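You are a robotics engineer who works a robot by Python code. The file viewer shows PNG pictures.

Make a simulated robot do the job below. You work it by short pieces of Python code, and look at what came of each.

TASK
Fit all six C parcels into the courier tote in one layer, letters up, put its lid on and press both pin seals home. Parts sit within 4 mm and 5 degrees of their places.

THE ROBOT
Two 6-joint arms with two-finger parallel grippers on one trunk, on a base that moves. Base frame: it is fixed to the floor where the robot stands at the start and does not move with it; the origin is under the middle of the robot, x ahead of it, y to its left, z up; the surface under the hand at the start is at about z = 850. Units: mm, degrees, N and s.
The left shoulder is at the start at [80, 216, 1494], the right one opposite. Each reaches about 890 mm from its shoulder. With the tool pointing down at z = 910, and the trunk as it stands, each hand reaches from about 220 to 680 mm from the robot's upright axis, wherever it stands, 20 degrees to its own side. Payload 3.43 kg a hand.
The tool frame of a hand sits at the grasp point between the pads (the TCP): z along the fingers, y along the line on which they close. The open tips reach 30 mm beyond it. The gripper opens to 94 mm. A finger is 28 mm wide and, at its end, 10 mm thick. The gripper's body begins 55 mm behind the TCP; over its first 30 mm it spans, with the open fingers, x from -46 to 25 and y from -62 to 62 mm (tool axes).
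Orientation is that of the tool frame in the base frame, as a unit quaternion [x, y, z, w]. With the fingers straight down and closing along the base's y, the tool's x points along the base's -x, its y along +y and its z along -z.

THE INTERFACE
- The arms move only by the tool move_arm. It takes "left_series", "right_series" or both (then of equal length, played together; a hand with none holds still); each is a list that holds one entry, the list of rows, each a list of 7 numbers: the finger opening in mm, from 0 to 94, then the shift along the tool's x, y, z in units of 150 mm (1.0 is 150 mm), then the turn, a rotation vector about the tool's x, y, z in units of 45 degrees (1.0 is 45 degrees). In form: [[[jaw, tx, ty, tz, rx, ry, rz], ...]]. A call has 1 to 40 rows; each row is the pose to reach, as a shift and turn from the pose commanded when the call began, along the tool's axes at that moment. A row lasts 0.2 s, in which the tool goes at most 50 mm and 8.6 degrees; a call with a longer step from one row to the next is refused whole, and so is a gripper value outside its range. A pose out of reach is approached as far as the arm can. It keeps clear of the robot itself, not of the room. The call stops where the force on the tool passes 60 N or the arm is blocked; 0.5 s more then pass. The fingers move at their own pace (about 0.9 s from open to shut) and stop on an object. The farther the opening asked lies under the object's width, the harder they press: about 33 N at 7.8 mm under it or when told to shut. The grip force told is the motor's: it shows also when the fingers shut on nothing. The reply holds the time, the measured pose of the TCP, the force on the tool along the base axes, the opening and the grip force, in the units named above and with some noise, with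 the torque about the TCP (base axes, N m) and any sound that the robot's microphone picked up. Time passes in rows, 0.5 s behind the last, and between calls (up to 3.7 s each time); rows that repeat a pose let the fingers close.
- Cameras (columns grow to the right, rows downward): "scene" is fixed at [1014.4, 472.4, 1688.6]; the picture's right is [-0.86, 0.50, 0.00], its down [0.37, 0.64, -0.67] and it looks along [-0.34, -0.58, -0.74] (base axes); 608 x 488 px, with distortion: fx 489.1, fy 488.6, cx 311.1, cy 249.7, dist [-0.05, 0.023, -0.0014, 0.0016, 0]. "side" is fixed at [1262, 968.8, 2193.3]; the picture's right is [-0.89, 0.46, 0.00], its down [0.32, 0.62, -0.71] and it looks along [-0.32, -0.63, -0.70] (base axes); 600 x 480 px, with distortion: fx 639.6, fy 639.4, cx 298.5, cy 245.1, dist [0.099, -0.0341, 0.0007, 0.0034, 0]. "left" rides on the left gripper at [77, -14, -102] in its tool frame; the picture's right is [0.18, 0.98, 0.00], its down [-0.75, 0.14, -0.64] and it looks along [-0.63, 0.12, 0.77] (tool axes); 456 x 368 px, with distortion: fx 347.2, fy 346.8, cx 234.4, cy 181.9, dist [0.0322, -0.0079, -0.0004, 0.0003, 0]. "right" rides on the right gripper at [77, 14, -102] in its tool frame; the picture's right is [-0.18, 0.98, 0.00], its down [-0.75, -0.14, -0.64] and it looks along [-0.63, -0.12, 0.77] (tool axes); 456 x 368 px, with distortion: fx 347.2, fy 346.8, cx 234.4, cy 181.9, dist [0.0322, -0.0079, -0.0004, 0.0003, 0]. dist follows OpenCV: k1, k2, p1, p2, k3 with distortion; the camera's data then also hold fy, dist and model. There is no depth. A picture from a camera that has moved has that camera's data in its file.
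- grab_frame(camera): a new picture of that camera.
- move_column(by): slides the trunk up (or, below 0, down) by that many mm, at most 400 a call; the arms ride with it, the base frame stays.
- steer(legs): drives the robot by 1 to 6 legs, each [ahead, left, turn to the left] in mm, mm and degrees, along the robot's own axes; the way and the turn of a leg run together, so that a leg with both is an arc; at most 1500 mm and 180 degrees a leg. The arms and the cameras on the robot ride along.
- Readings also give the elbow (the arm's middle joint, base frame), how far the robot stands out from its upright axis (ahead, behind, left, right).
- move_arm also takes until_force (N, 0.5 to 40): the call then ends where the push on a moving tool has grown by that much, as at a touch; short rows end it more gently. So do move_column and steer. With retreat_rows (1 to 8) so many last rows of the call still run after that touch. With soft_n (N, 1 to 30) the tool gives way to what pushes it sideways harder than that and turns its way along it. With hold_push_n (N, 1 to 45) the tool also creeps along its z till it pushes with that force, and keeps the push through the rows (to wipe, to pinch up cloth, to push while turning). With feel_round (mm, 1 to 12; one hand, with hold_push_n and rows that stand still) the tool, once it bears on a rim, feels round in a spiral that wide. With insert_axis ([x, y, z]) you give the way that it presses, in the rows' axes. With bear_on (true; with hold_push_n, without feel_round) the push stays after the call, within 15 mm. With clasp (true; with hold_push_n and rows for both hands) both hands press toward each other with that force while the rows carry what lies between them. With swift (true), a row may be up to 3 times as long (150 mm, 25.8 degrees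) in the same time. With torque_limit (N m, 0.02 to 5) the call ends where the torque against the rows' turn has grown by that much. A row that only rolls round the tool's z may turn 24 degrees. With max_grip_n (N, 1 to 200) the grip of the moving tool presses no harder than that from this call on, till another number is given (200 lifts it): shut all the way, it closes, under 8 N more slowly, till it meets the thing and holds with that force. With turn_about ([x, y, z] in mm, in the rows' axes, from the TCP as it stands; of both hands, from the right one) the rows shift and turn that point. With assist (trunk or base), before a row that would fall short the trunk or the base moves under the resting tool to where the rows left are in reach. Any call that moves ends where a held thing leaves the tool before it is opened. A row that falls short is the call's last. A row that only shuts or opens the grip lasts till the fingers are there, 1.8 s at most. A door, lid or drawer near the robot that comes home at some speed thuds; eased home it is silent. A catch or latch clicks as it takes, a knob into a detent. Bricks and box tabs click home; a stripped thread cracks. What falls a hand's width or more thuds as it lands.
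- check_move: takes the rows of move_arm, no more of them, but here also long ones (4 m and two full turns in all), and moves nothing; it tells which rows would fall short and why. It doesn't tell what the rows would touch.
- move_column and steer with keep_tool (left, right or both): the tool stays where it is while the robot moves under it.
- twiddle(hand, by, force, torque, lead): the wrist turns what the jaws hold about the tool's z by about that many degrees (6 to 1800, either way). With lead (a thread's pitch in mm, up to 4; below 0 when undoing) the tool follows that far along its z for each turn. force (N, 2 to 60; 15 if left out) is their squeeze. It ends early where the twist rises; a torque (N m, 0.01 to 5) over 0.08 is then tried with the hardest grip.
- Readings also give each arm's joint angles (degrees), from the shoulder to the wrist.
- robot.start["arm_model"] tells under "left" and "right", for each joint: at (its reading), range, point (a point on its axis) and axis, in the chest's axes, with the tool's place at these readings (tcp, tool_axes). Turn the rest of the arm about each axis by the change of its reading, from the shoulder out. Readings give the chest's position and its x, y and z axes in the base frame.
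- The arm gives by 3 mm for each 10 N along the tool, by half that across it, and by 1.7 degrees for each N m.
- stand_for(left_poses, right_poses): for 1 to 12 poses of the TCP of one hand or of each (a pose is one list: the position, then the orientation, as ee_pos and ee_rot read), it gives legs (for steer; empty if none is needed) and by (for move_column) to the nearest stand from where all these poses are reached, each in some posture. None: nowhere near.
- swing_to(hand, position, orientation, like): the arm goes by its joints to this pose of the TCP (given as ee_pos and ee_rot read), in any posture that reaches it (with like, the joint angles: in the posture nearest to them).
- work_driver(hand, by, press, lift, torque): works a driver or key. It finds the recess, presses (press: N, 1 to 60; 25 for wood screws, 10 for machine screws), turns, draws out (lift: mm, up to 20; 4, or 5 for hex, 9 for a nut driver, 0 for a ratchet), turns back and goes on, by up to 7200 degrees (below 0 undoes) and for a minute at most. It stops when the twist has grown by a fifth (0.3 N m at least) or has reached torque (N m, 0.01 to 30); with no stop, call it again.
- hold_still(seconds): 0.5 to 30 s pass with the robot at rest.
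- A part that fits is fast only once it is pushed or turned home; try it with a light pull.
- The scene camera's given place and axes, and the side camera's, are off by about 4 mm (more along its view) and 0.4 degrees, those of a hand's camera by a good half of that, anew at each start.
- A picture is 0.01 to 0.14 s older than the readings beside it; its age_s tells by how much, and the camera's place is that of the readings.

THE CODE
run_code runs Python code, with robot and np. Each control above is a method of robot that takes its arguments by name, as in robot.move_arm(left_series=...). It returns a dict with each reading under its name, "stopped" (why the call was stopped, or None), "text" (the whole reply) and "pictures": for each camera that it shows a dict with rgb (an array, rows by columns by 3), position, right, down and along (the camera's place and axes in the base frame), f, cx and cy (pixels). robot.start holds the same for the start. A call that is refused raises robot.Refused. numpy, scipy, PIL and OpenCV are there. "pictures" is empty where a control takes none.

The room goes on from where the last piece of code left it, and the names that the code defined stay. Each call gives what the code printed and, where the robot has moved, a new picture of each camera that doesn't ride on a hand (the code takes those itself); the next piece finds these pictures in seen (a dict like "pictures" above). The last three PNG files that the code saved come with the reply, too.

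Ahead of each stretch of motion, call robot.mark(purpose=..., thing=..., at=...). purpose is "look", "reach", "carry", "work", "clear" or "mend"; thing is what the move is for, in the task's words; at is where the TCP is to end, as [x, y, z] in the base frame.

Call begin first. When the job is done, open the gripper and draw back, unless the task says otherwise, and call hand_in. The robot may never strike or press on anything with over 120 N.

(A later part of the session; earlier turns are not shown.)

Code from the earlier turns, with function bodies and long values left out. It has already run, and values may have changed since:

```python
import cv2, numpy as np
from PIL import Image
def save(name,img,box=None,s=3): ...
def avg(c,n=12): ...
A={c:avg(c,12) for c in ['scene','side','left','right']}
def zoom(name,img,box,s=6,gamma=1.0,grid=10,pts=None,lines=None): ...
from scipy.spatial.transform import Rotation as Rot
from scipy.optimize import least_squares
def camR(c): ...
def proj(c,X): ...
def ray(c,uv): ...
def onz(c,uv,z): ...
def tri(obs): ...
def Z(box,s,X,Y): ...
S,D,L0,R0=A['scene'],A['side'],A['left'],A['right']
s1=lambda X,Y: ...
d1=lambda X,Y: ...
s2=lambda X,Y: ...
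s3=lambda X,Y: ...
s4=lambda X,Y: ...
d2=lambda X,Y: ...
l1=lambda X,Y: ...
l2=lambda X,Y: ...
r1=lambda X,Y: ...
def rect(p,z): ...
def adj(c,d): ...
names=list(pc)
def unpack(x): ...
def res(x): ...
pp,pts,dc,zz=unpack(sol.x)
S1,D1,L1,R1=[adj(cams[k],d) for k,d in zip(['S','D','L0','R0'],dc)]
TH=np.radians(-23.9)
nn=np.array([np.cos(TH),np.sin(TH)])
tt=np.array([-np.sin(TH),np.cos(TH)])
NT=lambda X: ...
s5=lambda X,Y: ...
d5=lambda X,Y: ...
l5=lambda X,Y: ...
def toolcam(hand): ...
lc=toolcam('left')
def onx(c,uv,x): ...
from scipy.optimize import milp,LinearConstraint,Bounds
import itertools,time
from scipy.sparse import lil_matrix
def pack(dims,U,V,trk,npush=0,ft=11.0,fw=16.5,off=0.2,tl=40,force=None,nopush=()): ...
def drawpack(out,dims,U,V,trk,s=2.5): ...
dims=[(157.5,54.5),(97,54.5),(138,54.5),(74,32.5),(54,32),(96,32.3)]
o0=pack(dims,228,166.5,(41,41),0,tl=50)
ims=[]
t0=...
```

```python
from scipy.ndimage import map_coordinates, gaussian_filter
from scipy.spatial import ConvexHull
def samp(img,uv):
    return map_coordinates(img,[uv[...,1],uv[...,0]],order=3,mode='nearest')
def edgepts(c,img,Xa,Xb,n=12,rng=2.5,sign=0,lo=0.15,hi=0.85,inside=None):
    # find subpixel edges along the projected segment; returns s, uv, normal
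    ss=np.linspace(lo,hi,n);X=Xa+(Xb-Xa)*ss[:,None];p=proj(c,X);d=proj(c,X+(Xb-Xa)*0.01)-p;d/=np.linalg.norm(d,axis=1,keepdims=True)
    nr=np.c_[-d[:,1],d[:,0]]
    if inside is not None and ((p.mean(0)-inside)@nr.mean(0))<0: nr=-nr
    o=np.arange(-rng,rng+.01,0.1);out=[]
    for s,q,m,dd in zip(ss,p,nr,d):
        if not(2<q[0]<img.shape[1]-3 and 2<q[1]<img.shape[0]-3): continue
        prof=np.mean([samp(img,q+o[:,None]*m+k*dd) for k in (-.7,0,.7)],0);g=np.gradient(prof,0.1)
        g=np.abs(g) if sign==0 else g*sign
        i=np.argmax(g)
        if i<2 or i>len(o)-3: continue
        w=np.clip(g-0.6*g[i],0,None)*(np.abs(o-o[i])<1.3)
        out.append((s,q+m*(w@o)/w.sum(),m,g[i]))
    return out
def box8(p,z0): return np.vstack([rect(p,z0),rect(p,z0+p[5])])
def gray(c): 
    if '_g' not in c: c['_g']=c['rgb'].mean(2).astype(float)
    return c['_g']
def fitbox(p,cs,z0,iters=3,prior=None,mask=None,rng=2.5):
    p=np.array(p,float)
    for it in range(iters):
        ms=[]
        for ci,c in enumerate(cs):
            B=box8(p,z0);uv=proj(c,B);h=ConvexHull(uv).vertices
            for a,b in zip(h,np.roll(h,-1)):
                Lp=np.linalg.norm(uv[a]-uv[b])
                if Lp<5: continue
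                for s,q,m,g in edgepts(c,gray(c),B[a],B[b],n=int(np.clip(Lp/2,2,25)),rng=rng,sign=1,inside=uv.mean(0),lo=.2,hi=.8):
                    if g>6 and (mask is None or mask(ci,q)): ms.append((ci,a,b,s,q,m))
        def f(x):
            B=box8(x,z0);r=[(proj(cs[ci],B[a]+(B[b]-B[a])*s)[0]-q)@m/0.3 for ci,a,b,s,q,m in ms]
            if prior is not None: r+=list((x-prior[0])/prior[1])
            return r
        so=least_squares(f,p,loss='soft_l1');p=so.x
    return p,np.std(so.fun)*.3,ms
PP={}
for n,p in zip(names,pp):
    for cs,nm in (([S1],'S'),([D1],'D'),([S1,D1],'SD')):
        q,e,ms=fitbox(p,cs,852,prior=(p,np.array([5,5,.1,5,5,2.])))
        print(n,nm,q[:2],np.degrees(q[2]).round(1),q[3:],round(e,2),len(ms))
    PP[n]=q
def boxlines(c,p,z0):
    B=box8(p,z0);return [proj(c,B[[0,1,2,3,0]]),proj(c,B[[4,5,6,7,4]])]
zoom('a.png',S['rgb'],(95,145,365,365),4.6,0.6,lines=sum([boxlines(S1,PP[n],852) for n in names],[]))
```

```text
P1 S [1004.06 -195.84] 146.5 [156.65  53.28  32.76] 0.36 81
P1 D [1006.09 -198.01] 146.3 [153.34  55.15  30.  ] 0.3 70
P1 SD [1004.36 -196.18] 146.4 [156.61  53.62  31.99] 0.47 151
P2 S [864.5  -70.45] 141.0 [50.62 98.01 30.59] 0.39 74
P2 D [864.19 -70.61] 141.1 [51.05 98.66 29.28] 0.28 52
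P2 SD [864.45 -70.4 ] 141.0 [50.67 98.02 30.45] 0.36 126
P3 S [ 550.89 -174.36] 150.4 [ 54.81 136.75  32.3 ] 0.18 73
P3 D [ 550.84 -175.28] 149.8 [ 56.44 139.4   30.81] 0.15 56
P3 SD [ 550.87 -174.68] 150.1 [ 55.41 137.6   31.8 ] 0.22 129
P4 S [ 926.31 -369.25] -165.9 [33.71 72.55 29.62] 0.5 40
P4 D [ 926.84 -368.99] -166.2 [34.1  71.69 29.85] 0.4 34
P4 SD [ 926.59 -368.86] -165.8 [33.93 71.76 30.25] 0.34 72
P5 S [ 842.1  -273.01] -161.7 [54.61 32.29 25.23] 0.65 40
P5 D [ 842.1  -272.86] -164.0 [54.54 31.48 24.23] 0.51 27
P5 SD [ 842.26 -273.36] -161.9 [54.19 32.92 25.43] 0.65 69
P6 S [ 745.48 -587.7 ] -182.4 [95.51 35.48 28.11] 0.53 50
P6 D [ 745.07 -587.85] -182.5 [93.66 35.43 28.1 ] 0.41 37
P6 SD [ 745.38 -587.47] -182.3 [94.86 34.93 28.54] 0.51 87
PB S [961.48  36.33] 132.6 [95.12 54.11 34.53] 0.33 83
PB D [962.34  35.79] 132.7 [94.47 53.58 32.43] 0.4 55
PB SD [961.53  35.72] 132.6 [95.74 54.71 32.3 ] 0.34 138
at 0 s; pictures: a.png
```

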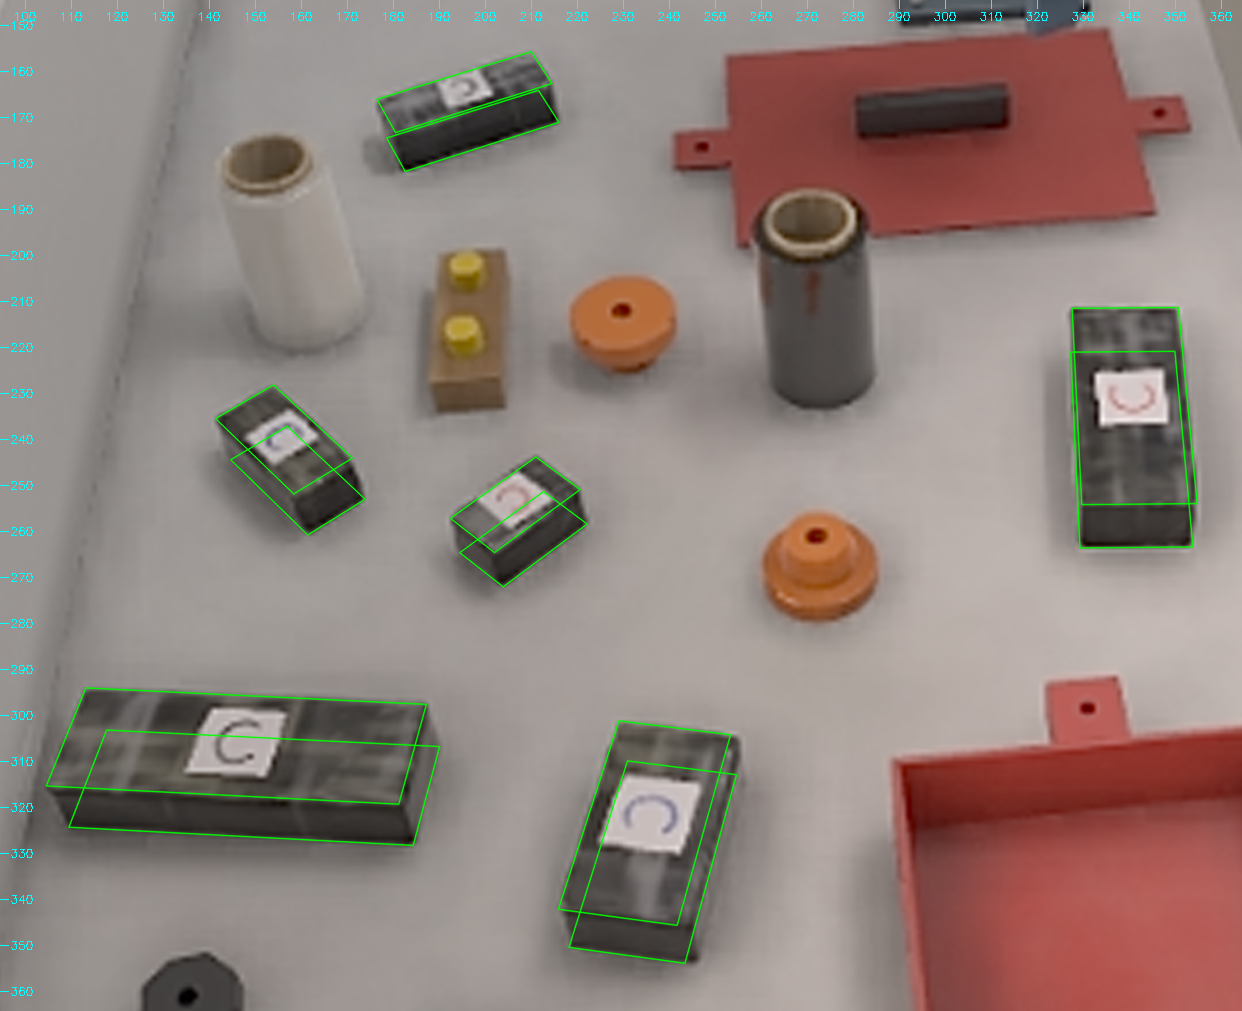

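```python
ims=[]
for ft,fw in [(-5,-5),(-5,11.5),(-5,16.5)]:
    t0=time.time();o=pack(dims,228,166.5,(41,41),0,ft=ft,fw=fw,tl=25);print(ft,fw,time.time()-t0)
    if o: ims.append(drawpack(o,dims,228,166.5,(41,41)))
ims.append(ims[-1]*0)
Image.fromarray(np.vstack([np.hstack(ims[:2]),np.hstack(ims[2:4])])).save('a.png')
def W(n,t,z): return np.r_[n*nn+t*tt,z]
def Rdown(yaw): # yaw in base frame (deg): 0 = start orientation
    return Rot.from_euler('z',yaw,degrees=True)*Rot.from_quat([0,1,0,0])
def pose(n,t,z,yawT): return list(W(n,t,z))+list(Rdown(yawT+np.degrees(TH)).as_quat())
ps=[pose(998,226,900,-9),pose(997,36,900,37),pose(920,-236,900,22),pose(910,-77,900,0),pose(626,400,900,0),pose(626,533,940,0)]
for kw in [dict(left_poses=ps),dict(right_poses=ps),dict(left_poses=ps[:2]+ps[4:],right_poses=ps[2:5]),dict(left_poses=ps[:1])]:
    r=robot.stand_for(**kw);print(r if not isinstance(r,dict) else {k:v for k,v in r.items() if k in('legs','by','text')})
```

```text
c 5.0 bound 5.0 0
   0 P6 ((1, 0, 0), [np.float64(164.1), np.float64(112.5)], [np.float64(164.1), np.float64(93.3)])
   1 P4 ((0, 0, 0), [np.float64(101.5), np.float64(80.8)], [np.float64(86.7), np.float64(80.8)])
   2 P5 ((1, 0, 0), [np.float64(201.3), np.float64(91.5)], [np.float64(201.3), np.float64(80.7)])
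   3 P1 ((0, 0, 0), [np.float64(143.2), np.float64(32.2)], [np.float64(111.8), np.float64(32.2)])
   4 P3 ((0, 0, 0), [np.float64(74.0), np.float64(134.2)], [np.float64(46.4), np.float64(134.2)])
   5 P2 ((1, 0, 0), [np.float64(32.2), np.float64(53.5)], [np.float64(32.2), np.float64(45.5)])
-5 -5 2.182863235473633
c 1.17 bound 1.1749999999999998 0
   0 P6 ((0, 0, 0), [np.float64(172.0), np.float64(51.0)], [np.float64(152.8), np.float64(51.0)])
   1 P3 ((1, 0, 0), [np.float64(39.9), np.float64(70.2)], [np.float64(39.9), np.float64(82.3)])
   2 P1 ((1, 0, 0), [np.float64(95.6), np.float64(79.9)], [np.float64(95.6), np.float64(48.4)])
   3 P5 ((1, 0, 0), [np.float64(195.7), np.float64(95.3)], [np.float64(195.7), np.float64(84.5)])
   4 P4 ((0, 1, 0), [np.float64(161.0), np.float64(17.4)], [np.float64(161.0), np.float64(17.4)])
   5 P2 ((1, 0, 0), [np.float64(151.3), np.float64(116.8)], [np.float64(151.3), np.float64(97.4)])
-5 11.5 3.158935070037842
c -0.1 bound -0.0999999999995822 0
   0 P6 ((0, 0, 0), [np.float64(173.2), np.float64(48.5)], [np.float64(154.0), np.float64(48.5)])
   1 P3 ((1, 0, 0), [np.float64(98.1), np.float64(68.9)], [np.float64(98.1), np.float64(41.3)])
   2 P1 ((1, 0, 0), [np.float64(43.7), np.float64(78.7)], [np.float64(43.7), np.float64(47.2)])
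   3 P5 ((1, 0, 0), [np.float64(195.6), np.float64(91.5)], [np.float64(195.6), np.float64(80.7)])
   4 P4 ((0, 1, 0), [np.float64(162.2), np.float64(16.2)], [np.float64(162.2), np.float64(16.2)])
   5 P2 ((1, 0, 0), [np.float64(152.5), np.float64(113.0)], [np.float64(152.5), np.float64(93.6)])
-5 16.5 2.475537061691284
{'text': 'legs: [[225.0, -150.0, 0.0], [0.0, 0.0, -60.0]]\nby: -100.0', 'legs': [[225.0, -150.0, 0.0], [0.0, 0.0, -60.0]], 'by': -100.0}
{'text': 'legs: [[375.0, 75.0, 0.0], [0.0, 0.0, 15.0]]\nby: -100.0', 'legs': [[375.0, 75.0, 0.0], [0.0, 0.0, 15.0]], 'by': -100.0}
{'text': 'legs: None\nby: None', 'legs': None, 'by': None}
{'text': 'legs: [[300.0, 0.0, 0.0], [0.0, 0.0, -60.0]]\nby: -200.0', 'legs': [[300.0, 0.0, 0.0], [0.0, 0.0, -60.0]], 'by': -200.0}
at 0 s; pictures: scene, side, a.png
```

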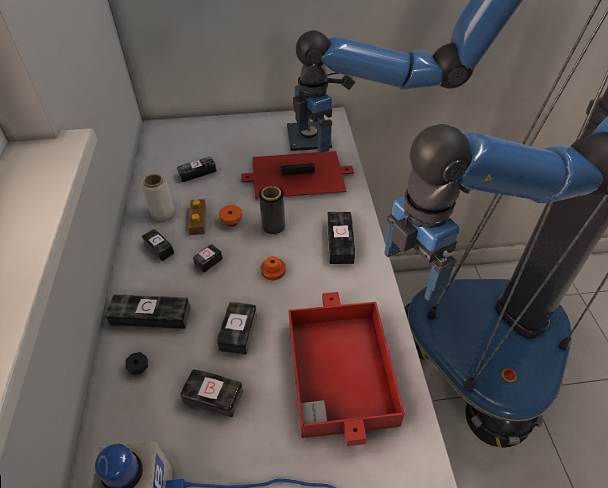

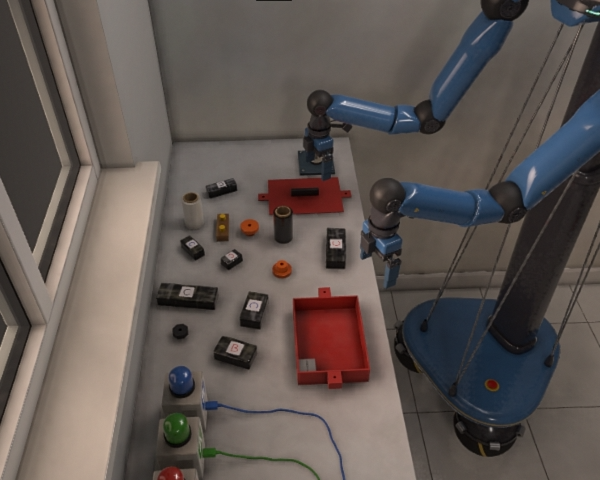

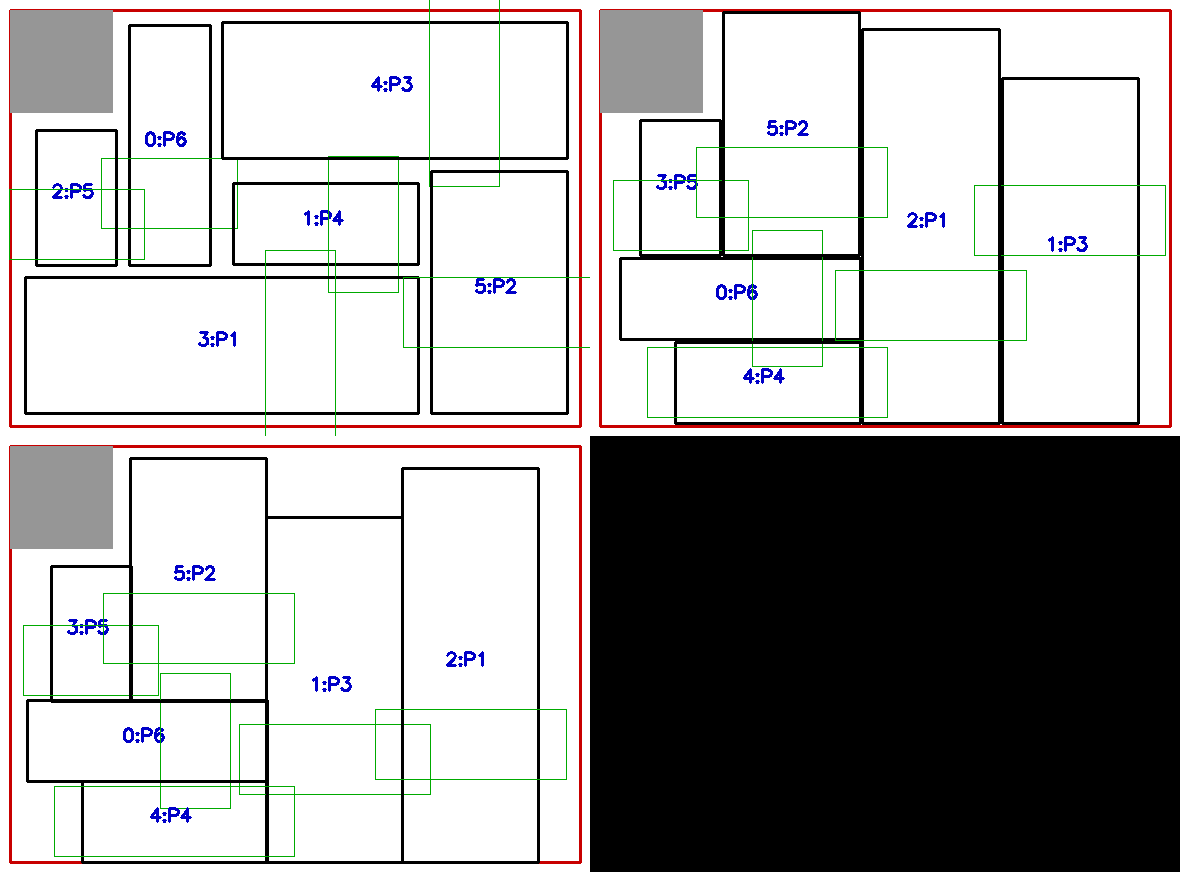

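```python
import os; print(os.cpu_count())
def pack2(dims,U,V,trk,pushed=(),ft=11.0,fw=16.5,off=0.2,tl=40,c0=1.0,order=None,drop=(),cmin=0,fix=None):
    N=len(dims);var={};lb=[];ub=[];it=[];rows=[]
    def v(n,l,u,i=0): var[n]=len(lb);lb.append(l);ub.append(u);it.append(i);return n
    def le(e,b): rows.append((e,b))
    def add(*es):
        o={}
        for k,e in es:
            for n,c in e.items(): o[n]=o.get(n,0)+k*c
        return o
    v('c',cmin,8);M=250
    modes=[];E=[]
    for i,(l,w) in enumerate(dims):
        ms=[(o,g) for o in (0,1) for g in ((0,1) if l<82 else (0,))]
        if fix and i in fix: ms=[m for m in ms if m in fix[i]]
        modes.append(ms)
        for m in ms: v(('m',i,m),0,1,1)
        e={('m',i,m):1 for m in ms};le(e,1);le(add((-1,e)),-1)
        v(('t',i),0,N-1);box={}
        for a in (0,1):
            v(('I',i,a),0,(U,V)[a]);v(('F',i,a),0,(U,V)[a]);v(('f',i,a),-40,40)
            le({('I',i,a):1,('F',i,a):-1},30);le({('I',i,a):-1,('F',i,a):1},30)
            for st in 'IF':
              for kind in 'pfw':
                for s in (-1,1):
                    e={(st,i,a):1}
                    if kind!='p': e['f',i,a]=1
                    for m in ms:
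                        o,g=m;sz=(l,w)[a] if o==0 else (w,l)[a];ga=(1-o) if g==0 else o
                        t=ft if kind=='f' else fw
                        if i in drop: t=0 if kind=='f' else ft
                        if st=='F' and i in pushed: t=0
                        e['m',i,m]=s*(sz/2 if kind=='p' else 14 if a!=ga else sz/2+t)
                    box[st,kind,a,s]=e
            lim={}
            for m in ms:
                o,g=m;sz=(l,w)[a] if o==0 else (w,l)[a];ga=(1-o) if g==0 else o
                lim['m',i,m]=0 if (a==ga or g==1) else -off*sz
            le(add((1,{('f',i,a):1}),(1,lim)),0);le(add((-1,{('f',i,a):1}),(1,lim)),0)
            for kind in 'pw':
                le(add((1,box['I',kind,a,1]),(1,{'c':1})),(U,V)[a]);le(add((-1,box['I',kind,a,-1]),(1,{'c':1})),0)
                le(box['F',kind,a,1],(U,V)[a]-c0);le(add((-1,box['F',kind,a,-1])),-c0)
        E.append(box)
        for kind in ('pw' if i in drop else 'pf'):
            b=v(('trk',i,kind),0,1,1)
            for st,ce,cc in (('I',{'c':1},0),('F',{},c0)):
                le(add((1,box[st,kind,0,1]),(1,ce),(1,{b:-M})),U-trk[0]-cc);le(add((1,box[st,kind,1,1]),(1,ce),(1,{b:M})),V-trk[1]+M-cc)
    for i,j in itertools.combinations(range(N),2):
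        if order: k=int(order.index(i)<order.index(j));o=v(('o',i,j),k,k,1)
        else: o=v(('o',i,j),0,1,1)
        le({('t',i):1,('t',j):-1,o:N},N-1);le({('t',j):1,('t',i):-1,o:-N},-1)
        for (p,q,sg) in ((i,j,1),(j,i,0)): # p before q if o==sg
            for kind in 'pf':
                bs=[]
                for a in (0,1):
                    for s in (-1,1):
                        b=v(('s',p,q,kind,a,s),0,1,1);bs.append(b)
                        for st,ce,cc in (('I',{'c':1},0),('F',{},c0)):
                            le(add((s,E[p]['F','p',a,s]),(-s,E[q][st,kind,a,-s]),(1,ce),(1,{b:M})),M-cc)
                e={b:-1 for b in bs};e[o]=1 if sg else -1;le(e,0 if sg else -1)
    Am=lil_matrix((len(rows),len(lb)));bb=[]
    for k,(e,b) in enumerate(rows):
        for n,c in e.items(): Am[k,var[n]]+=c
        bb.append(b)
    c=np.zeros(len(lb));c[0]=-1
    r=milp(c,constraints=LinearConstraint(Am.tocsr(),-np.inf,bb),bounds=Bounds(lb,ub),integrality=it,options=dict(time_limit=tl))
    if r.x is None: print(pushed,drop,'none',r.status);return None
    g=lambda n:float(r.x[var[n]]);out=[]
    for i in range(N):
        m=[m for m in modes[i] if g(('m',i,m))>.5][0];F=np.array([g(('F',i,a)) for a in (0,1)])
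        out.append((round(g(('t',i))),i,(*m,int(i in pushed)),F,F+[g(('f',i,a)) for a in (0,1)],np.array([g(('I',i,a)) for a in (0,1)])))
    out.sort(key=lambda o:o[0]);print(pushed,drop,'c',round(g('c'),2),'bound',round(-r.mip_dual_bound,2),r.status)
    for o in out: print('  P%d'%(o[1]+1),*o[2:])
    return [o[:5] for o in out]
ims=[]
for pushed in [(0,1,2),(0,2)]:
    t0=time.time();o=pack2(dims,228,166.5,(41,41),pushed,tl=45);print(time.time()-t0)
    if o: ims.append(drawpack(o,dims,228,166.5,(41,41)))
if ims: Image.fromarray(np.hstack(ims)).save('a.png')
```

```text
2
(0, 1, 2) () none 1
45.03085422515869
(0, 2) () none 1
45.019665002822876
at 0 s; pictures: none, as the robot has not moved
```

```python
import inspect
src=r'''
import numpy as np, itertools
from scipy.optimize import milp,LinearConstraint,Bounds
from scipy.sparse import lil_matrix
def pack3(dims,U,V,trk,pushed=(),ft=11.0,fw=16.5,off=0.22,tl=40,c0=1.0,order=None,drop=(),cmin=0,fix=None,quiet=False):
    N=len(dims);var={};lb=[];ub=[];it=[];rows=[]
    def v(n,l,u,i=0): var[n]=len(lb);lb.append(l);ub.append(u);it.append(i);return n
    def le(e,b): rows.append((e,b))
    def add(*es):
        o={}
        for k,e in es:
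            for n,c in e.items(): o[n]=o.get(n,0)+k*c
        return o
    v('c',cmin,6);modes=[];E=[]
    for i,(l,w) in enumerate(dims):
        ms=[(o,g) for o in (0,1) for g in ((0,1) if l<82 else (0,))]
        if fix and i in fix: ms=[m for m in ms if m[0]==fix[i]]
        modes.append(ms)
        for m in ms: v(('m',i,m),0,1,1)
        e={('m',i,m):1 for m in ms};le(e,1);le(add((-1,e)),-1)
        v(('t',i),0,N-1);box={}
        for a in (0,1):
            v(('I',i,a),0,(U,V)[a]);v(('F',i,a),0,(U,V)[a]);v(('f',i,a),-40,40)
            le({('I',i,a):1,('F',i,a):-1},25);le({('I',i,a):-1,('F',i,a):1},25)
            for st in 'IF':
              for kind in 'pfw':
                for s in (-1,1):
                    e={(st,i,a):1}
                    if kind!='p': e['f',i,a]=1
                    for m in ms:
                        o,g=m;sz=(l,w)[a] if o==0 else (w,l)[a];ga=(1-o) if g==0 else o
                        t=ft if kind=='f' else fw
                        if i in drop: t=0 if kind=='f' else ft
                        if st=='F' and i in pushed: t=0
                        e['m',i,m]=s*(sz/2 if kind=='p' else 14 if a!=ga else sz/2+t)
                    box[st,kind,a,s]=e
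            lim={}
            for m in ms:
                o,g=m;sz=(l,w)[a] if o==0 else (w,l)[a];ga=(1-o) if g==0 else o
                lim['m',i,m]=0 if (a==ga or g==1) else -off*sz
            le(add((1,{('f',i,a):1}),(1,lim)),0);le(add((-1,{('f',i,a):1}),(1,lim)),0)
            for kind in 'pw':
                le(add((1,box['I',kind,a,1]),(1,{'c':1})),(U,V)[a]);le(add((-1,box['I',kind,a,-1]),(1,{'c':1})),0)
                le(box['F',kind,a,1],(U,V)[a]-c0);le(add((-1,box['F',kind,a,-1])),-c0)
        E.append(box);M=45
        for kind in ('pw' if i in drop else 'pf'):
            b=v(('trk',i,kind),0,1,1)
            for st,ce,cc in (('I',{'c':1},0),('F',{},c0)):
                le(add((1,box[st,kind,0,1]),(1,ce),(1,{b:-M})),U-trk[0]-cc);le(add((1,box[st,kind,1,1]),(1,ce),(1,{b:M})),V-trk[1]+M-cc)
    for i,j in itertools.combinations(range(N),2):
        if order: k=int(order.index(i)<order.index(j));o=v(('o',i,j),k,k,1)
        else: o=v(('o',i,j),0,1,1)
        le({('t',i):1,('t',j):-1,o:N},N-1);le({('t',j):1,('t',i):-1,o:-N},-1)
        bs=[]
        for a in (0,1):
            M=(U,V)[a]+4
            for s in (-1,1):
                b=v(('b',i,j,a,s),0,1,1);bs.append(b)
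                le(add((s,E[i]['F','p',a,s]),(-s,E[j]['F','p',a,-s]),(1,{b:M})),M-c0)
                le(add((s,E[i]['F','p',a,s]),(-s,E[j]['I','p',a,-s]),(1,{b:M,'c':1,o:30})),M+30)
                le(add((s,E[i]['I','p',a,s]),(-s,E[j]['F','p',a,-s]),(1,{b:M,'c':1,o:-30})),M)
        le({b:-1 for b in bs},-1);le({b:1 for b in bs},1)
        for (p,q,sg) in ((i,j,1),(j,i,0)):
            if q in drop: continue
            bs=[]
            for a in (0,1):
                M=(U,V)[a]+4
                for s in (-1,1):
                    b=v(('s',p,q,a,s),0,1,1);bs.append(b)
                    for st,ce,cc in (('I',{'c':1},0),('F',{},c0)):
                        le(add((s,E[p]['F','p',a,s]),(-s,E[q][st,'f',a,-s]),(1,ce),(1,{b:M})),M-cc)
            e={b:-1 for b in bs};e[o]=1 if sg else -1;le(e,0 if sg else -1);le(add((-1,e)),0 if sg else 1)
    Am=lil_matrix((len(rows),len(lb)));bb=[]
    for k,(e,b) in enumerate(rows):
        for n,c in e.items(): Am[k,var[n]]+=c
        bb.append(b)
    c=np.zeros(len(lb));c[0]=-1
    r=milp(c,constraints=LinearConstraint(Am.tocsr(),-np.inf,bb),bounds=Bounds(lb,ub),integrality=it,options=dict(time_limit=tl))
    if r.x is None: print(pushed,drop,fix,'none',r.status);return None
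    g=lambda n:float(r.x[var[n]]);out=[]
    for i in range(N):
        m=[m for m in modes[i] if g(('m',i,m))>.5][0];F=np.array([g(('F',i,a)) for a in (0,1)])
        out.append((round(g(('t',i))),i,(*m,int(i in pushed)),F,F+[g(('f',i,a)) for a in (0,1)],np.array([g(('I',i,a)) for a in (0,1)])))
    out.sort(key=lambda o:o[0]);print(pushed,drop,fix,'c',round(g('c'),2),'bound',round(-r.mip_dual_bound,2),r.status)
    if not quiet:
        for o in out: print('  P%d'%(o[1]+1),*o[2:])
    return [o[:5] for o in out]
'''
exec(src)
ims=[];sols={}
for f in itertools.product((0,1),repeat=3):
    t0=time.time();o=pack3(dims,228,166.5,(41,41),(0,1,2),tl=20,cmin=2,fix=dict(enumerate(f)),c0=0.5);print(round(time.time()-t0))
    if o: ims.append(drawpack(o,dims,228,166.5,(41,41),2));sols[f]=o
def sheet(ims,n=3):
    ims=ims+[ims[0]*0]*((-len(ims))%n)
    Image.fromarray(np.vstack([np.hstack(ims[i:i+n]) for i in range(0,len(ims),n)])).save('a.png')
if ims: sheet(ims)
```

```text
(0, 1, 2) () {0: 0, 1: 0, 2: 0} none 2
0
(0, 1, 2) () {0: 0, 1: 0, 2: 1} none 2
1
(0, 1, 2) () {0: 0, 1: 1, 2: 0} none 2
2
(0, 1, 2) () {0: 0, 1: 1, 2: 1} none 2
0
(0, 1, 2) () {0: 1, 1: 0, 2: 0} none 2
1
(0, 1, 2) () {0: 1, 1: 0, 2: 1} none 2
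0
(0, 1, 2) () {0: 1, 1: 1, 2: 0} c 2.25 bound 2.25 0
  P1 (1, 0, 1) [27.75 79.25] [27.75 44.6 ] [46.  85.5]
  P3 (0, 0, 1) [124.5   27.75] [94.14 27.75] [149.5  46. ]
  P6 (1, 0, 0) [163.15 118.  ] [163.15  96.88] [138.15 116.25]
  P5 (1, 1, 0) [211.5  87. ] [211.5  87. ] [209.75  85.25]
  P2 (1, 0, 1) [ 82.75 117.5 ] [82.75 96.16] [106.5  115.75]
  P4 (1, 1, 0) [130.25 112.5 ] [130.25 112.5 ] [128.5  110.75]
0
(0, 1, 2) () {0: 1, 1: 1, 2: 1} none 2
1
at 0 s; pictures: a.png
```

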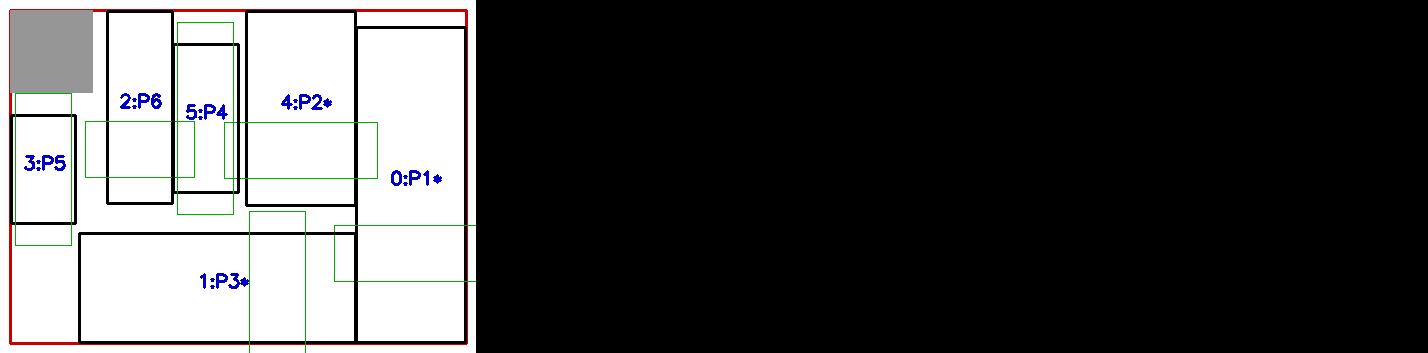

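```python
ims=[]
t0=time.time()
for pushed,drop in [((0,1,2,3,4,5),()),((0,1,2,5),()),((0,1,2,4),()),((0,2,5),()),((0,2,4),())]:
  for f in [(0,0,1),(0,1,0),(0,1,1),(1,0,0),(1,0,1),(1,1,0),(1,1,1)]:
    if time.time()-t0>200: break
    o=pack3(dims,228,166.5,(41,41),pushed,tl=8,cmin=2.5,fix=dict(enumerate(f)),c0=0.5,drop=drop)
    if o: ims.append(drawpack(o,dims,228,166.5,(41,41),1.8))
if ims: sheet(ims)
```

```text
(0, 1, 2, 3, 4, 5) () {0: 0, 1: 0, 2: 1} c 2.5 bound 2.5 0
  P3 (1, 0, 1) [27.75 69.5 ] [27.75 39.14] [52.75 71.5 ]
  P1 (0, 0, 1) [134.25  27.75] [99.6  27.75] [136.25  46.25]
  P6 (1, 0, 1) [ 71.65 103.5 ] [71.65 82.38] [ 84.65 105.5 ]
  P4 (1, 0, 1) [104.55  92.5 ] [104.55  76.22] [117.55  94.5 ]
  P2 (0, 0, 1) [169.8   82.75] [148.46  82.75] [171.8   95.75]
  P5 (0, 1, 1) [115.3 146. ] [115.3 146. ] [128.3 148. ]
(0, 1, 2, 3, 4, 5) () {0: 0, 1: 1, 2: 0} c 5.85 bound 5.85 0
  P3 (0, 0, 1) [ 69.5  135.95] [ 39.14 135.95] [ 74.85 116.9 ]
  P2 (1, 0, 1) [27.75 49.  ] [27.75 27.66] [49.6  54.35]
  P1 (0, 0, 1) [134.25  27.75] [153.    27.75] [139.6  49.6]
  P5 (1, 0, 1) [211.5  98. ] [211.5   86.12] [186.5   87.85]
  P4 (0, 1, 1) [92.5  91.95] [92.5  91.95] [108.85  77.1 ]
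  P6 (1, 0, 1) [155.15 103.5 ] [155.15  82.38] [162.5  108.85]
(0, 1, 2, 3, 4, 5) () {0: 0, 1: 1, 2: 1} c 5.6 bound 5.6 0
  P3 (1, 0, 1) [27.75 69.5 ] [27.75 39.14] [49.35 74.6 ]
  P1 (0, 0, 1) [134.25  27.75] [99.6  27.75] [139.35  49.35]
  P6 (1, 0, 1) [ 71.65 103.5 ] [71.65 82.38] [ 87.75 108.6 ]
  P2 (1, 0, 1) [115.55 104.  ] [115.55  82.66] [131.65 109.1 ]
  P5 (1, 1, 1) [159.3 136.7] [159.3 136.7] [164.4 111.7]
  P4 (0, 0, 1) [180.3   71.75] [189.8   71.75] [185.4   87.85]
(0, 1, 2, 3, 4, 5) () {0: 1, 1: 0, 2: 0} c 2.5 bound 2.5 0
  P1 (1, 0, 1) [27.75 79.25] [27.75 44.6 ] [52.75 81.25]
  P3 (0, 0, 1) [124.5   27.75] [94.14 27.75] [126.5   46.25]
  P6 (1, 0, 1) [ 71.65 103.5 ] [71.65 82.38] [ 84.65 105.5 ]
  P5 (0, 0, 1) [115.3 150. ] [103.42 150.  ] [117.3 125. ]
  P4 (1, 0, 1) [104.55  92.5 ] [104.55  76.22] [117.55  94.5 ]
  P2 (0, 0, 1) [169.8   82.75] [156.8   82.75] [171.8   95.75]
(0, 1, 2, 3, 4, 5) () {0: 1, 1: 0, 2: 1} c 4.5 bound 4.5 0
  P1 (1, 0, 1) [27.75 79.25] [27.75 44.6 ] [48.25 83.25]
  P3 (1, 0, 1) [82.75 69.5 ] [82.75 39.14] [97.75 73.5 ]
  P2 (0, 0, 1) [159.    27.75] [137.66  27.75] [163.    48.25]
  P5 (1, 0, 1) [200.3  82.5] [200.3   70.62] [175.3  86.5]
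  P6 (1, 0, 1) [167.65 103.5 ] [167.65  82.38] [142.65 107.5 ]
  P4 (1, 1, 1) [126.75 129.  ] [126.75 129.  ] [130.75 107.5 ]
(0, 1, 2, 3, 4, 5) () {0: 1, 1: 1, 2: 0} c 4.5 bound 4.5 0
  P1 (1, 0, 1) [27.75 79.25] [27.75 44.6 ] [48.25 83.25]
  P3 (0, 0, 1) [124.5   27.75] [94.14 27.75] [128.5   48.25]
  P6 (1, 0, 1) [ 71.65 103.5 ] [71.65 82.38] [ 86.65 107.5 ]
  P5 (1, 0, 1) [200.3  82.5] [200.3   70.62] [175.3  86.5]
  P2 (1, 0, 1) [156.55 104.  ] [156.55  82.66] [141.55 108.  ]
  P4 (1, 1, 1) [104.55  92.5 ] [104.55  92.5 ] [108.55 107.5 ]
(0, 1, 2, 3, 4, 5) () {0: 1, 1: 1, 2: 1} none 2
(0, 1, 2, 5) () {0: 0, 1: 0, 2: 1} none 2
(0, 1, 2, 5) () {0: 0, 1: 1, 2: 0} none 2
(0, 1, 2, 5) () {0: 0, 1: 1, 2: 1} none 2
(0, 1, 2, 5) () {0: 1, 1: 0, 2: 0} none 2
(0, 1, 2, 5) () {0: 1, 1: 0, 2: 1} none 2
(0, 1, 2, 5) () {0: 1, 1: 1, 2: 0} none 2
(0, 1, 2, 5) () {0: 1, 1: 1, 2: 1} none 2
(0, 1, 2, 4) () {0: 0, 1: 0, 2: 1} none 2
(0, 1, 2, 4) () {0: 0, 1: 1, 2: 0} none 2
(0, 1, 2, 4) () {0: 0, 1: 1, 2: 1} c 4.6 bound 4.6 0
  P3 (1, 0, 1) [27.75 69.5 ] [27.75 39.14] [48.35 73.6 ]
  P1 (0, 0, 1) [148.75  27.75] [114.1   27.75] [138.35  48.35]
  P5 (1, 0, 1) [211.5  98. ] [211.5   86.12] [186.5  86.6]
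  P6 (1, 0, 0) [167.85 118.  ] [167.85  96.88] [142.85 107.6 ]
  P2 (1, 0, 1) [123.95 117.5 ] [123.95  96.16] [ 98.95 108.1 ]
  P4 (1, 1, 0) [ 71.75 112.5 ] [ 71.75 112.5 ] [ 75.85 107.6 ]
(0, 1, 2, 4) () {0: 1, 1: 0, 2: 0} none 2
(0, 1, 2, 4) () {0: 1, 1: 0, 2: 1} c 4.5 bound 4.5 0
  P3 (1, 0, 1) [27.75 69.5 ] [27.75 39.14] [48.25 73.5 ]
  P1 (1, 0, 1) [82.75 79.25] [82.75 44.6 ] [97.75 83.25]
  P2 (0, 0, 1) [159.    27.75] [137.66  27.75] [163.    48.25]
  P5 (1, 0, 1) [211.3  82.5] [211.3   70.62] [186.3  86.5]
  P6 (1, 0, 0) [167.65 118.  ] [167.65  96.88] [142.65 107.5 ]
  P4 (1, 1, 0) [126.75 103.5 ] [126.75 103.5 ] [130.75 107.5 ]
(0, 1, 2, 4) () {0: 1, 1: 1, 2: 0} c 4.5 bound 4.5 0
  P1 (1, 0, 1) [27.75 79.25] [27.75 44.6 ] [48.25 83.25]
  P3 (0, 0, 1) [124.5   27.75] [94.14 27.75] [128.5   48.25]
  P5 (1, 0, 1) [211.3  82.5] [211.3   70.62] [186.3  86.5]
  P2 (1, 0, 1) [ 82.75 104.  ] [ 82.75 124.  ] [ 97.75 108.  ]
  P6 (1, 0, 0) [167.65 103.5 ] [167.65  82.38] [142.65 107.5 ]
  P4 (1, 1, 0) [126.75 103.5 ] [126.75 103.5 ] [130.75 107.5 ]
(0, 1, 2, 4) () {0: 1, 1: 1, 2: 1} none 2
(0, 2, 5) () {0: 0, 1: 0, 2: 1} none 2
(0, 2, 5) () {0: 0, 1: 1, 2: 0} none 2
(0, 2, 5) () {0: 0, 1: 1, 2: 1} none 2
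(0, 2, 5) () {0: 1, 1: 0, 2: 0} none 2
(0, 2, 5) () {0: 1, 1: 0, 2: 1} none 2
(0, 2, 5) () {0: 1, 1: 1, 2: 0} none 2
(0, 2, 5) () {0: 1, 1: 1, 2: 1} none 2
(0, 2, 4) () {0: 0, 1: 0, 2: 1} none 2
(0, 2, 4) () {0: 0, 1: 1, 2: 0} none 2
(0, 2, 4) () {0: 0, 1: 1, 2: 1} none 2
(0, 2, 4) () {0: 1, 1: 0, 2: 0} none 2
(0, 2, 4) () {0: 1, 1: 0, 2: 1} none 2
(0, 2, 4) () {0: 1, 1: 1, 2: 0} none 2
(0, 2, 4) () {0: 1, 1: 1, 2: 1} none 2
at 0 s; pictures: a.png
```

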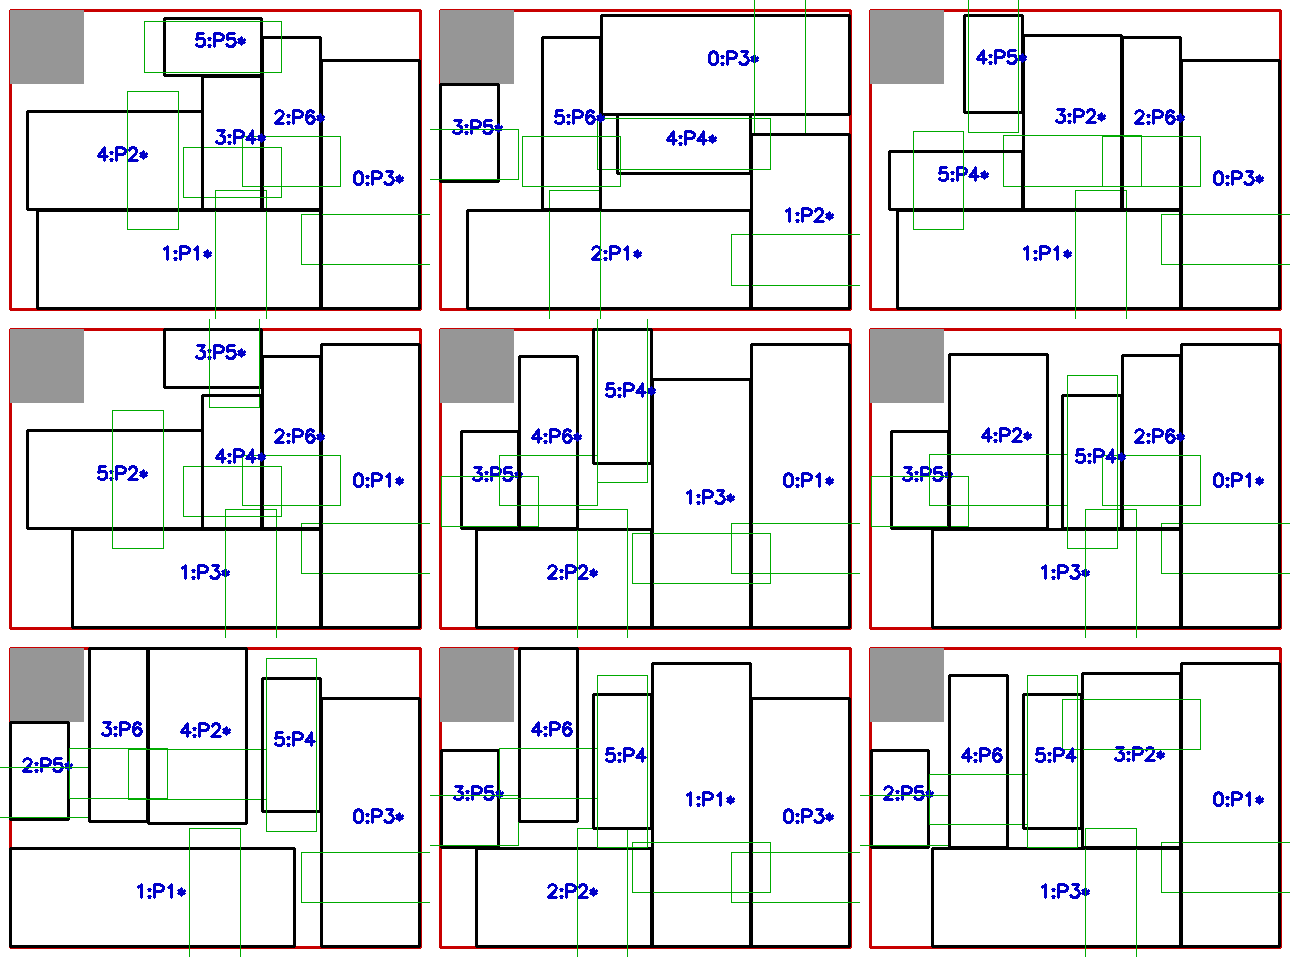

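```python
def q(**kw):
    r=robot.stand_for(**kw)
    if r['legs'] is None: return None
    x=y=h=0
    for a,l,t in r['legs']:
        x+=a*np.cos(h)-l*np.sin(h);y+=a*np.sin(h)+l*np.cos(h);h+=np.radians(t)
    return NT(np.array([x,y])).round(0),round(np.degrees(h-TH)),r['by']
for n in [900,1000,1050,1100,1150,1200,1300]:
    print(n,q(left_poses=[pose(n,226,900,0)]),q(right_poses=[pose(n,226,900,0)]))
print('wall',NT(onz(S1,[s5(70,365),s5(400,338),s5(850,298)],0)),NT(onz(D1,[d5(60,365),d5(440,352),d5(850,340)],0)))
print('table end',NT(onz(S1,[(143,120),(345,107)],852)))
print('rolls',NT(onz(S1,[s3(285,610),s4(305,815)],852)))
for z in (940,950,960): print(z,NT(onz(S1,[s3(205,316),s4(289,578)],z)))
zoom('a.png',L0['rgb'],(296,0,456,140),7,1.0)
zoom('b.png',D['rgb'],(280,0,600,480),2.6,0.7,grid=40)
```

```text
900 (array([335., -16.]), -6, -100.0) (array([312., 220.]), 24, -100.0)
1000 (array([274., 122.]), -36, -200.0) (array([282., 289.]), 39, -200.0)
1050 (array([305.,  53.]), -36, -200.0) (array([312., 220.]), 39, -200.0)
1100 (array([312., 220.]), -66, -200.0) (array([312., 220.]), 39, -200.0)
1150 None (array([312., 220.]), 84, -300.0)
1200 None None
1300 None None
wall [[ 186.4  -519.61]
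 [-198.29 -514.64]
 [-748.39 -511.43]] [[ 256.44 -516.36]
 [-175.45 -514.16]
 [-634.72 -509.98]]
table end [[1099.39 -518.41]
 [ 467.9  -515.31]]
rolls [[1003.12  -87.18]
 [ 727.29   -5.99]]
940 [[1006.7  -108.35]
 [ 726.12  -28.88]]
950 [[1003.02  -95.64]
 [ 726.2   -17.22]]
960 [[999.34 -82.92]
 [726.28  -5.57]]
at 0 s; pictures: scene, side, a.png, b.png
```

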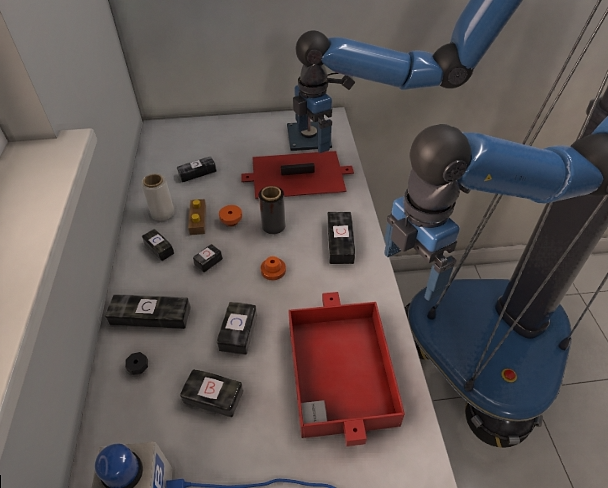

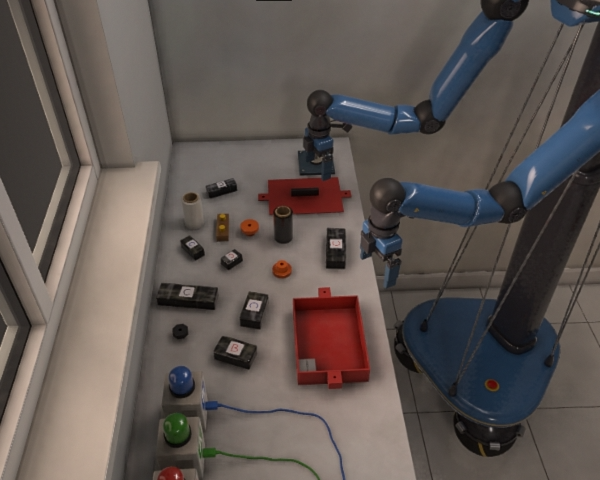

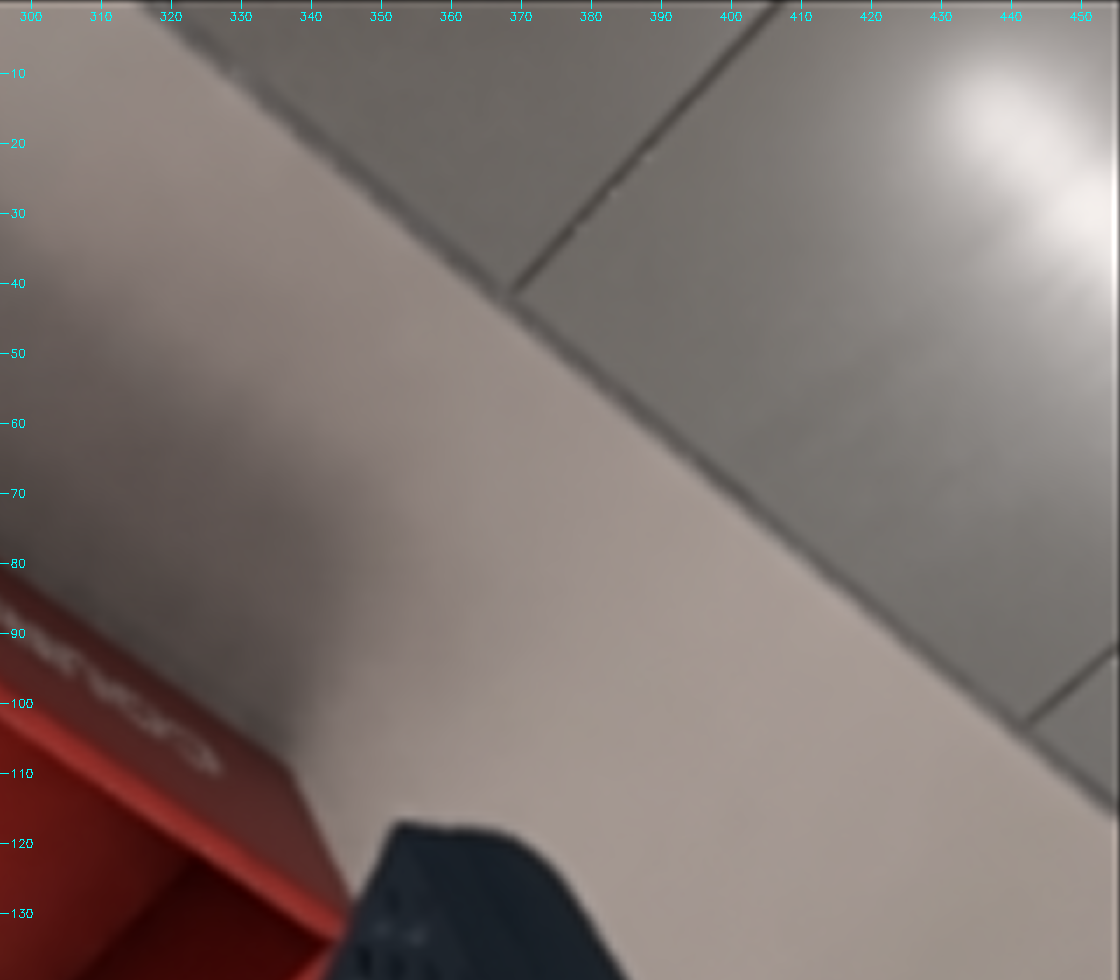

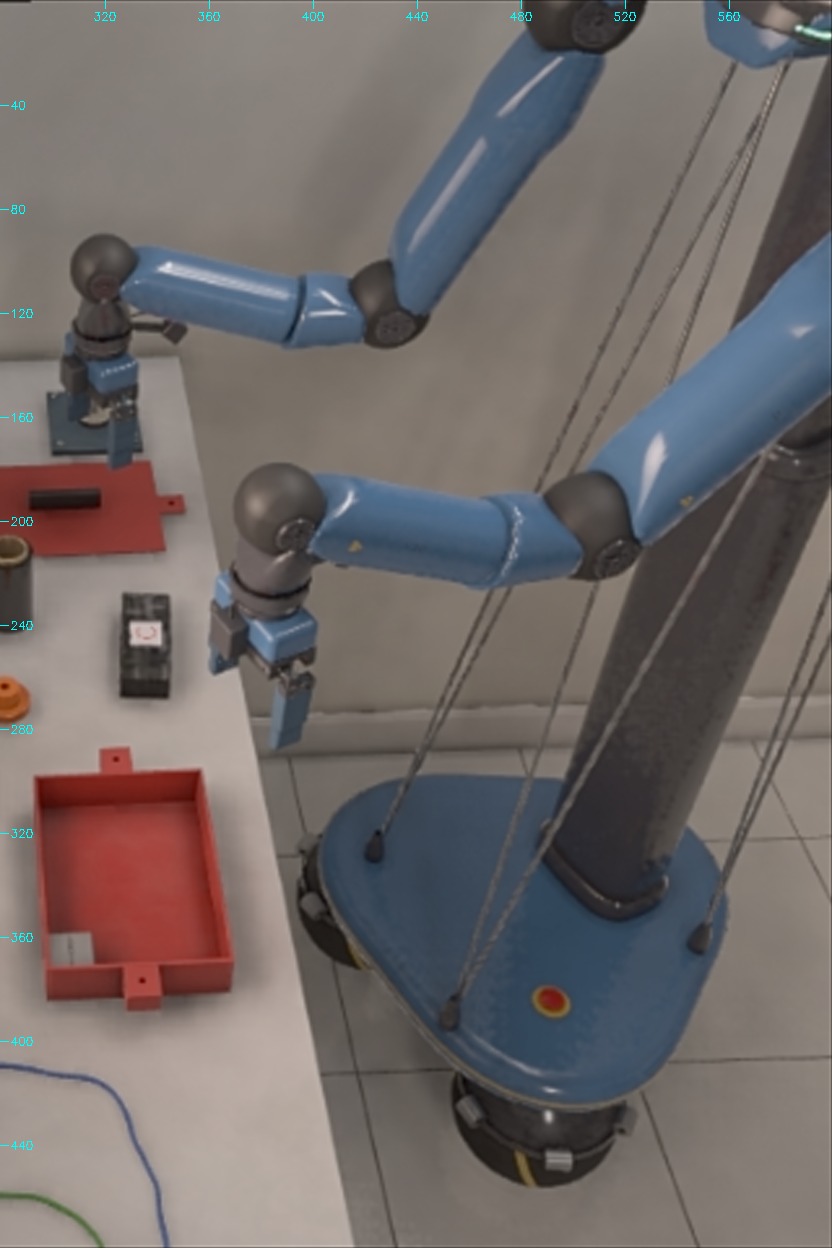

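```python
ps=[robot.grab_frame(camera='right') for i in range(6)]
print(ps[0].keys())
for p in ps: c=p['pictures']['right'];print(c['position'],np.round(c['along'],4).tolist(),np.round(c['right'],4).tolist())
print(robot.start['right_ee_pos'],robot.start['right_ee_rot'])
zoom('a.png',R0['rgb'],(0,90,160,280),6.5,0.5)
zoom('b.png',R0['rgb'],(316,50,456,240),6.5,0.5)
```

```text
dict_keys(['stopped', 'text', 'taken', 'pictures'])
[ 407.5 -399.2 1101.3] [0.6308, -0.1172, -0.7671] [0.1837, 0.983, 0.0008]
[ 407.5 -399.2 1101.3] [0.6308, -0.1172, -0.7671] [0.1837, 0.983, 0.0008]
[ 407.5 -399.2 1101.3] [0.6308, -0.1172, -0.7671] [0.1837, 0.983, 0.0008]
[ 407.5 -399.2 1101.3] [0.6308, -0.1172, -0.7671] [0.1837, 0.983, 0.0008]
[ 407.5 -399.2 1101.3] [0.6308, -0.1172, -0.7671] [0.1837, 0.983, 0.0008]
[ 407.5 -399.2 1101.3] [0.6308, -0.1172, -0.7671] [0.1837, 0.983, 0.0008]
[484.9, -412.4, 999.0] [0.001, 1.0, 0.0, 0.0]
at 0 s; pictures: a.png, b.png
```

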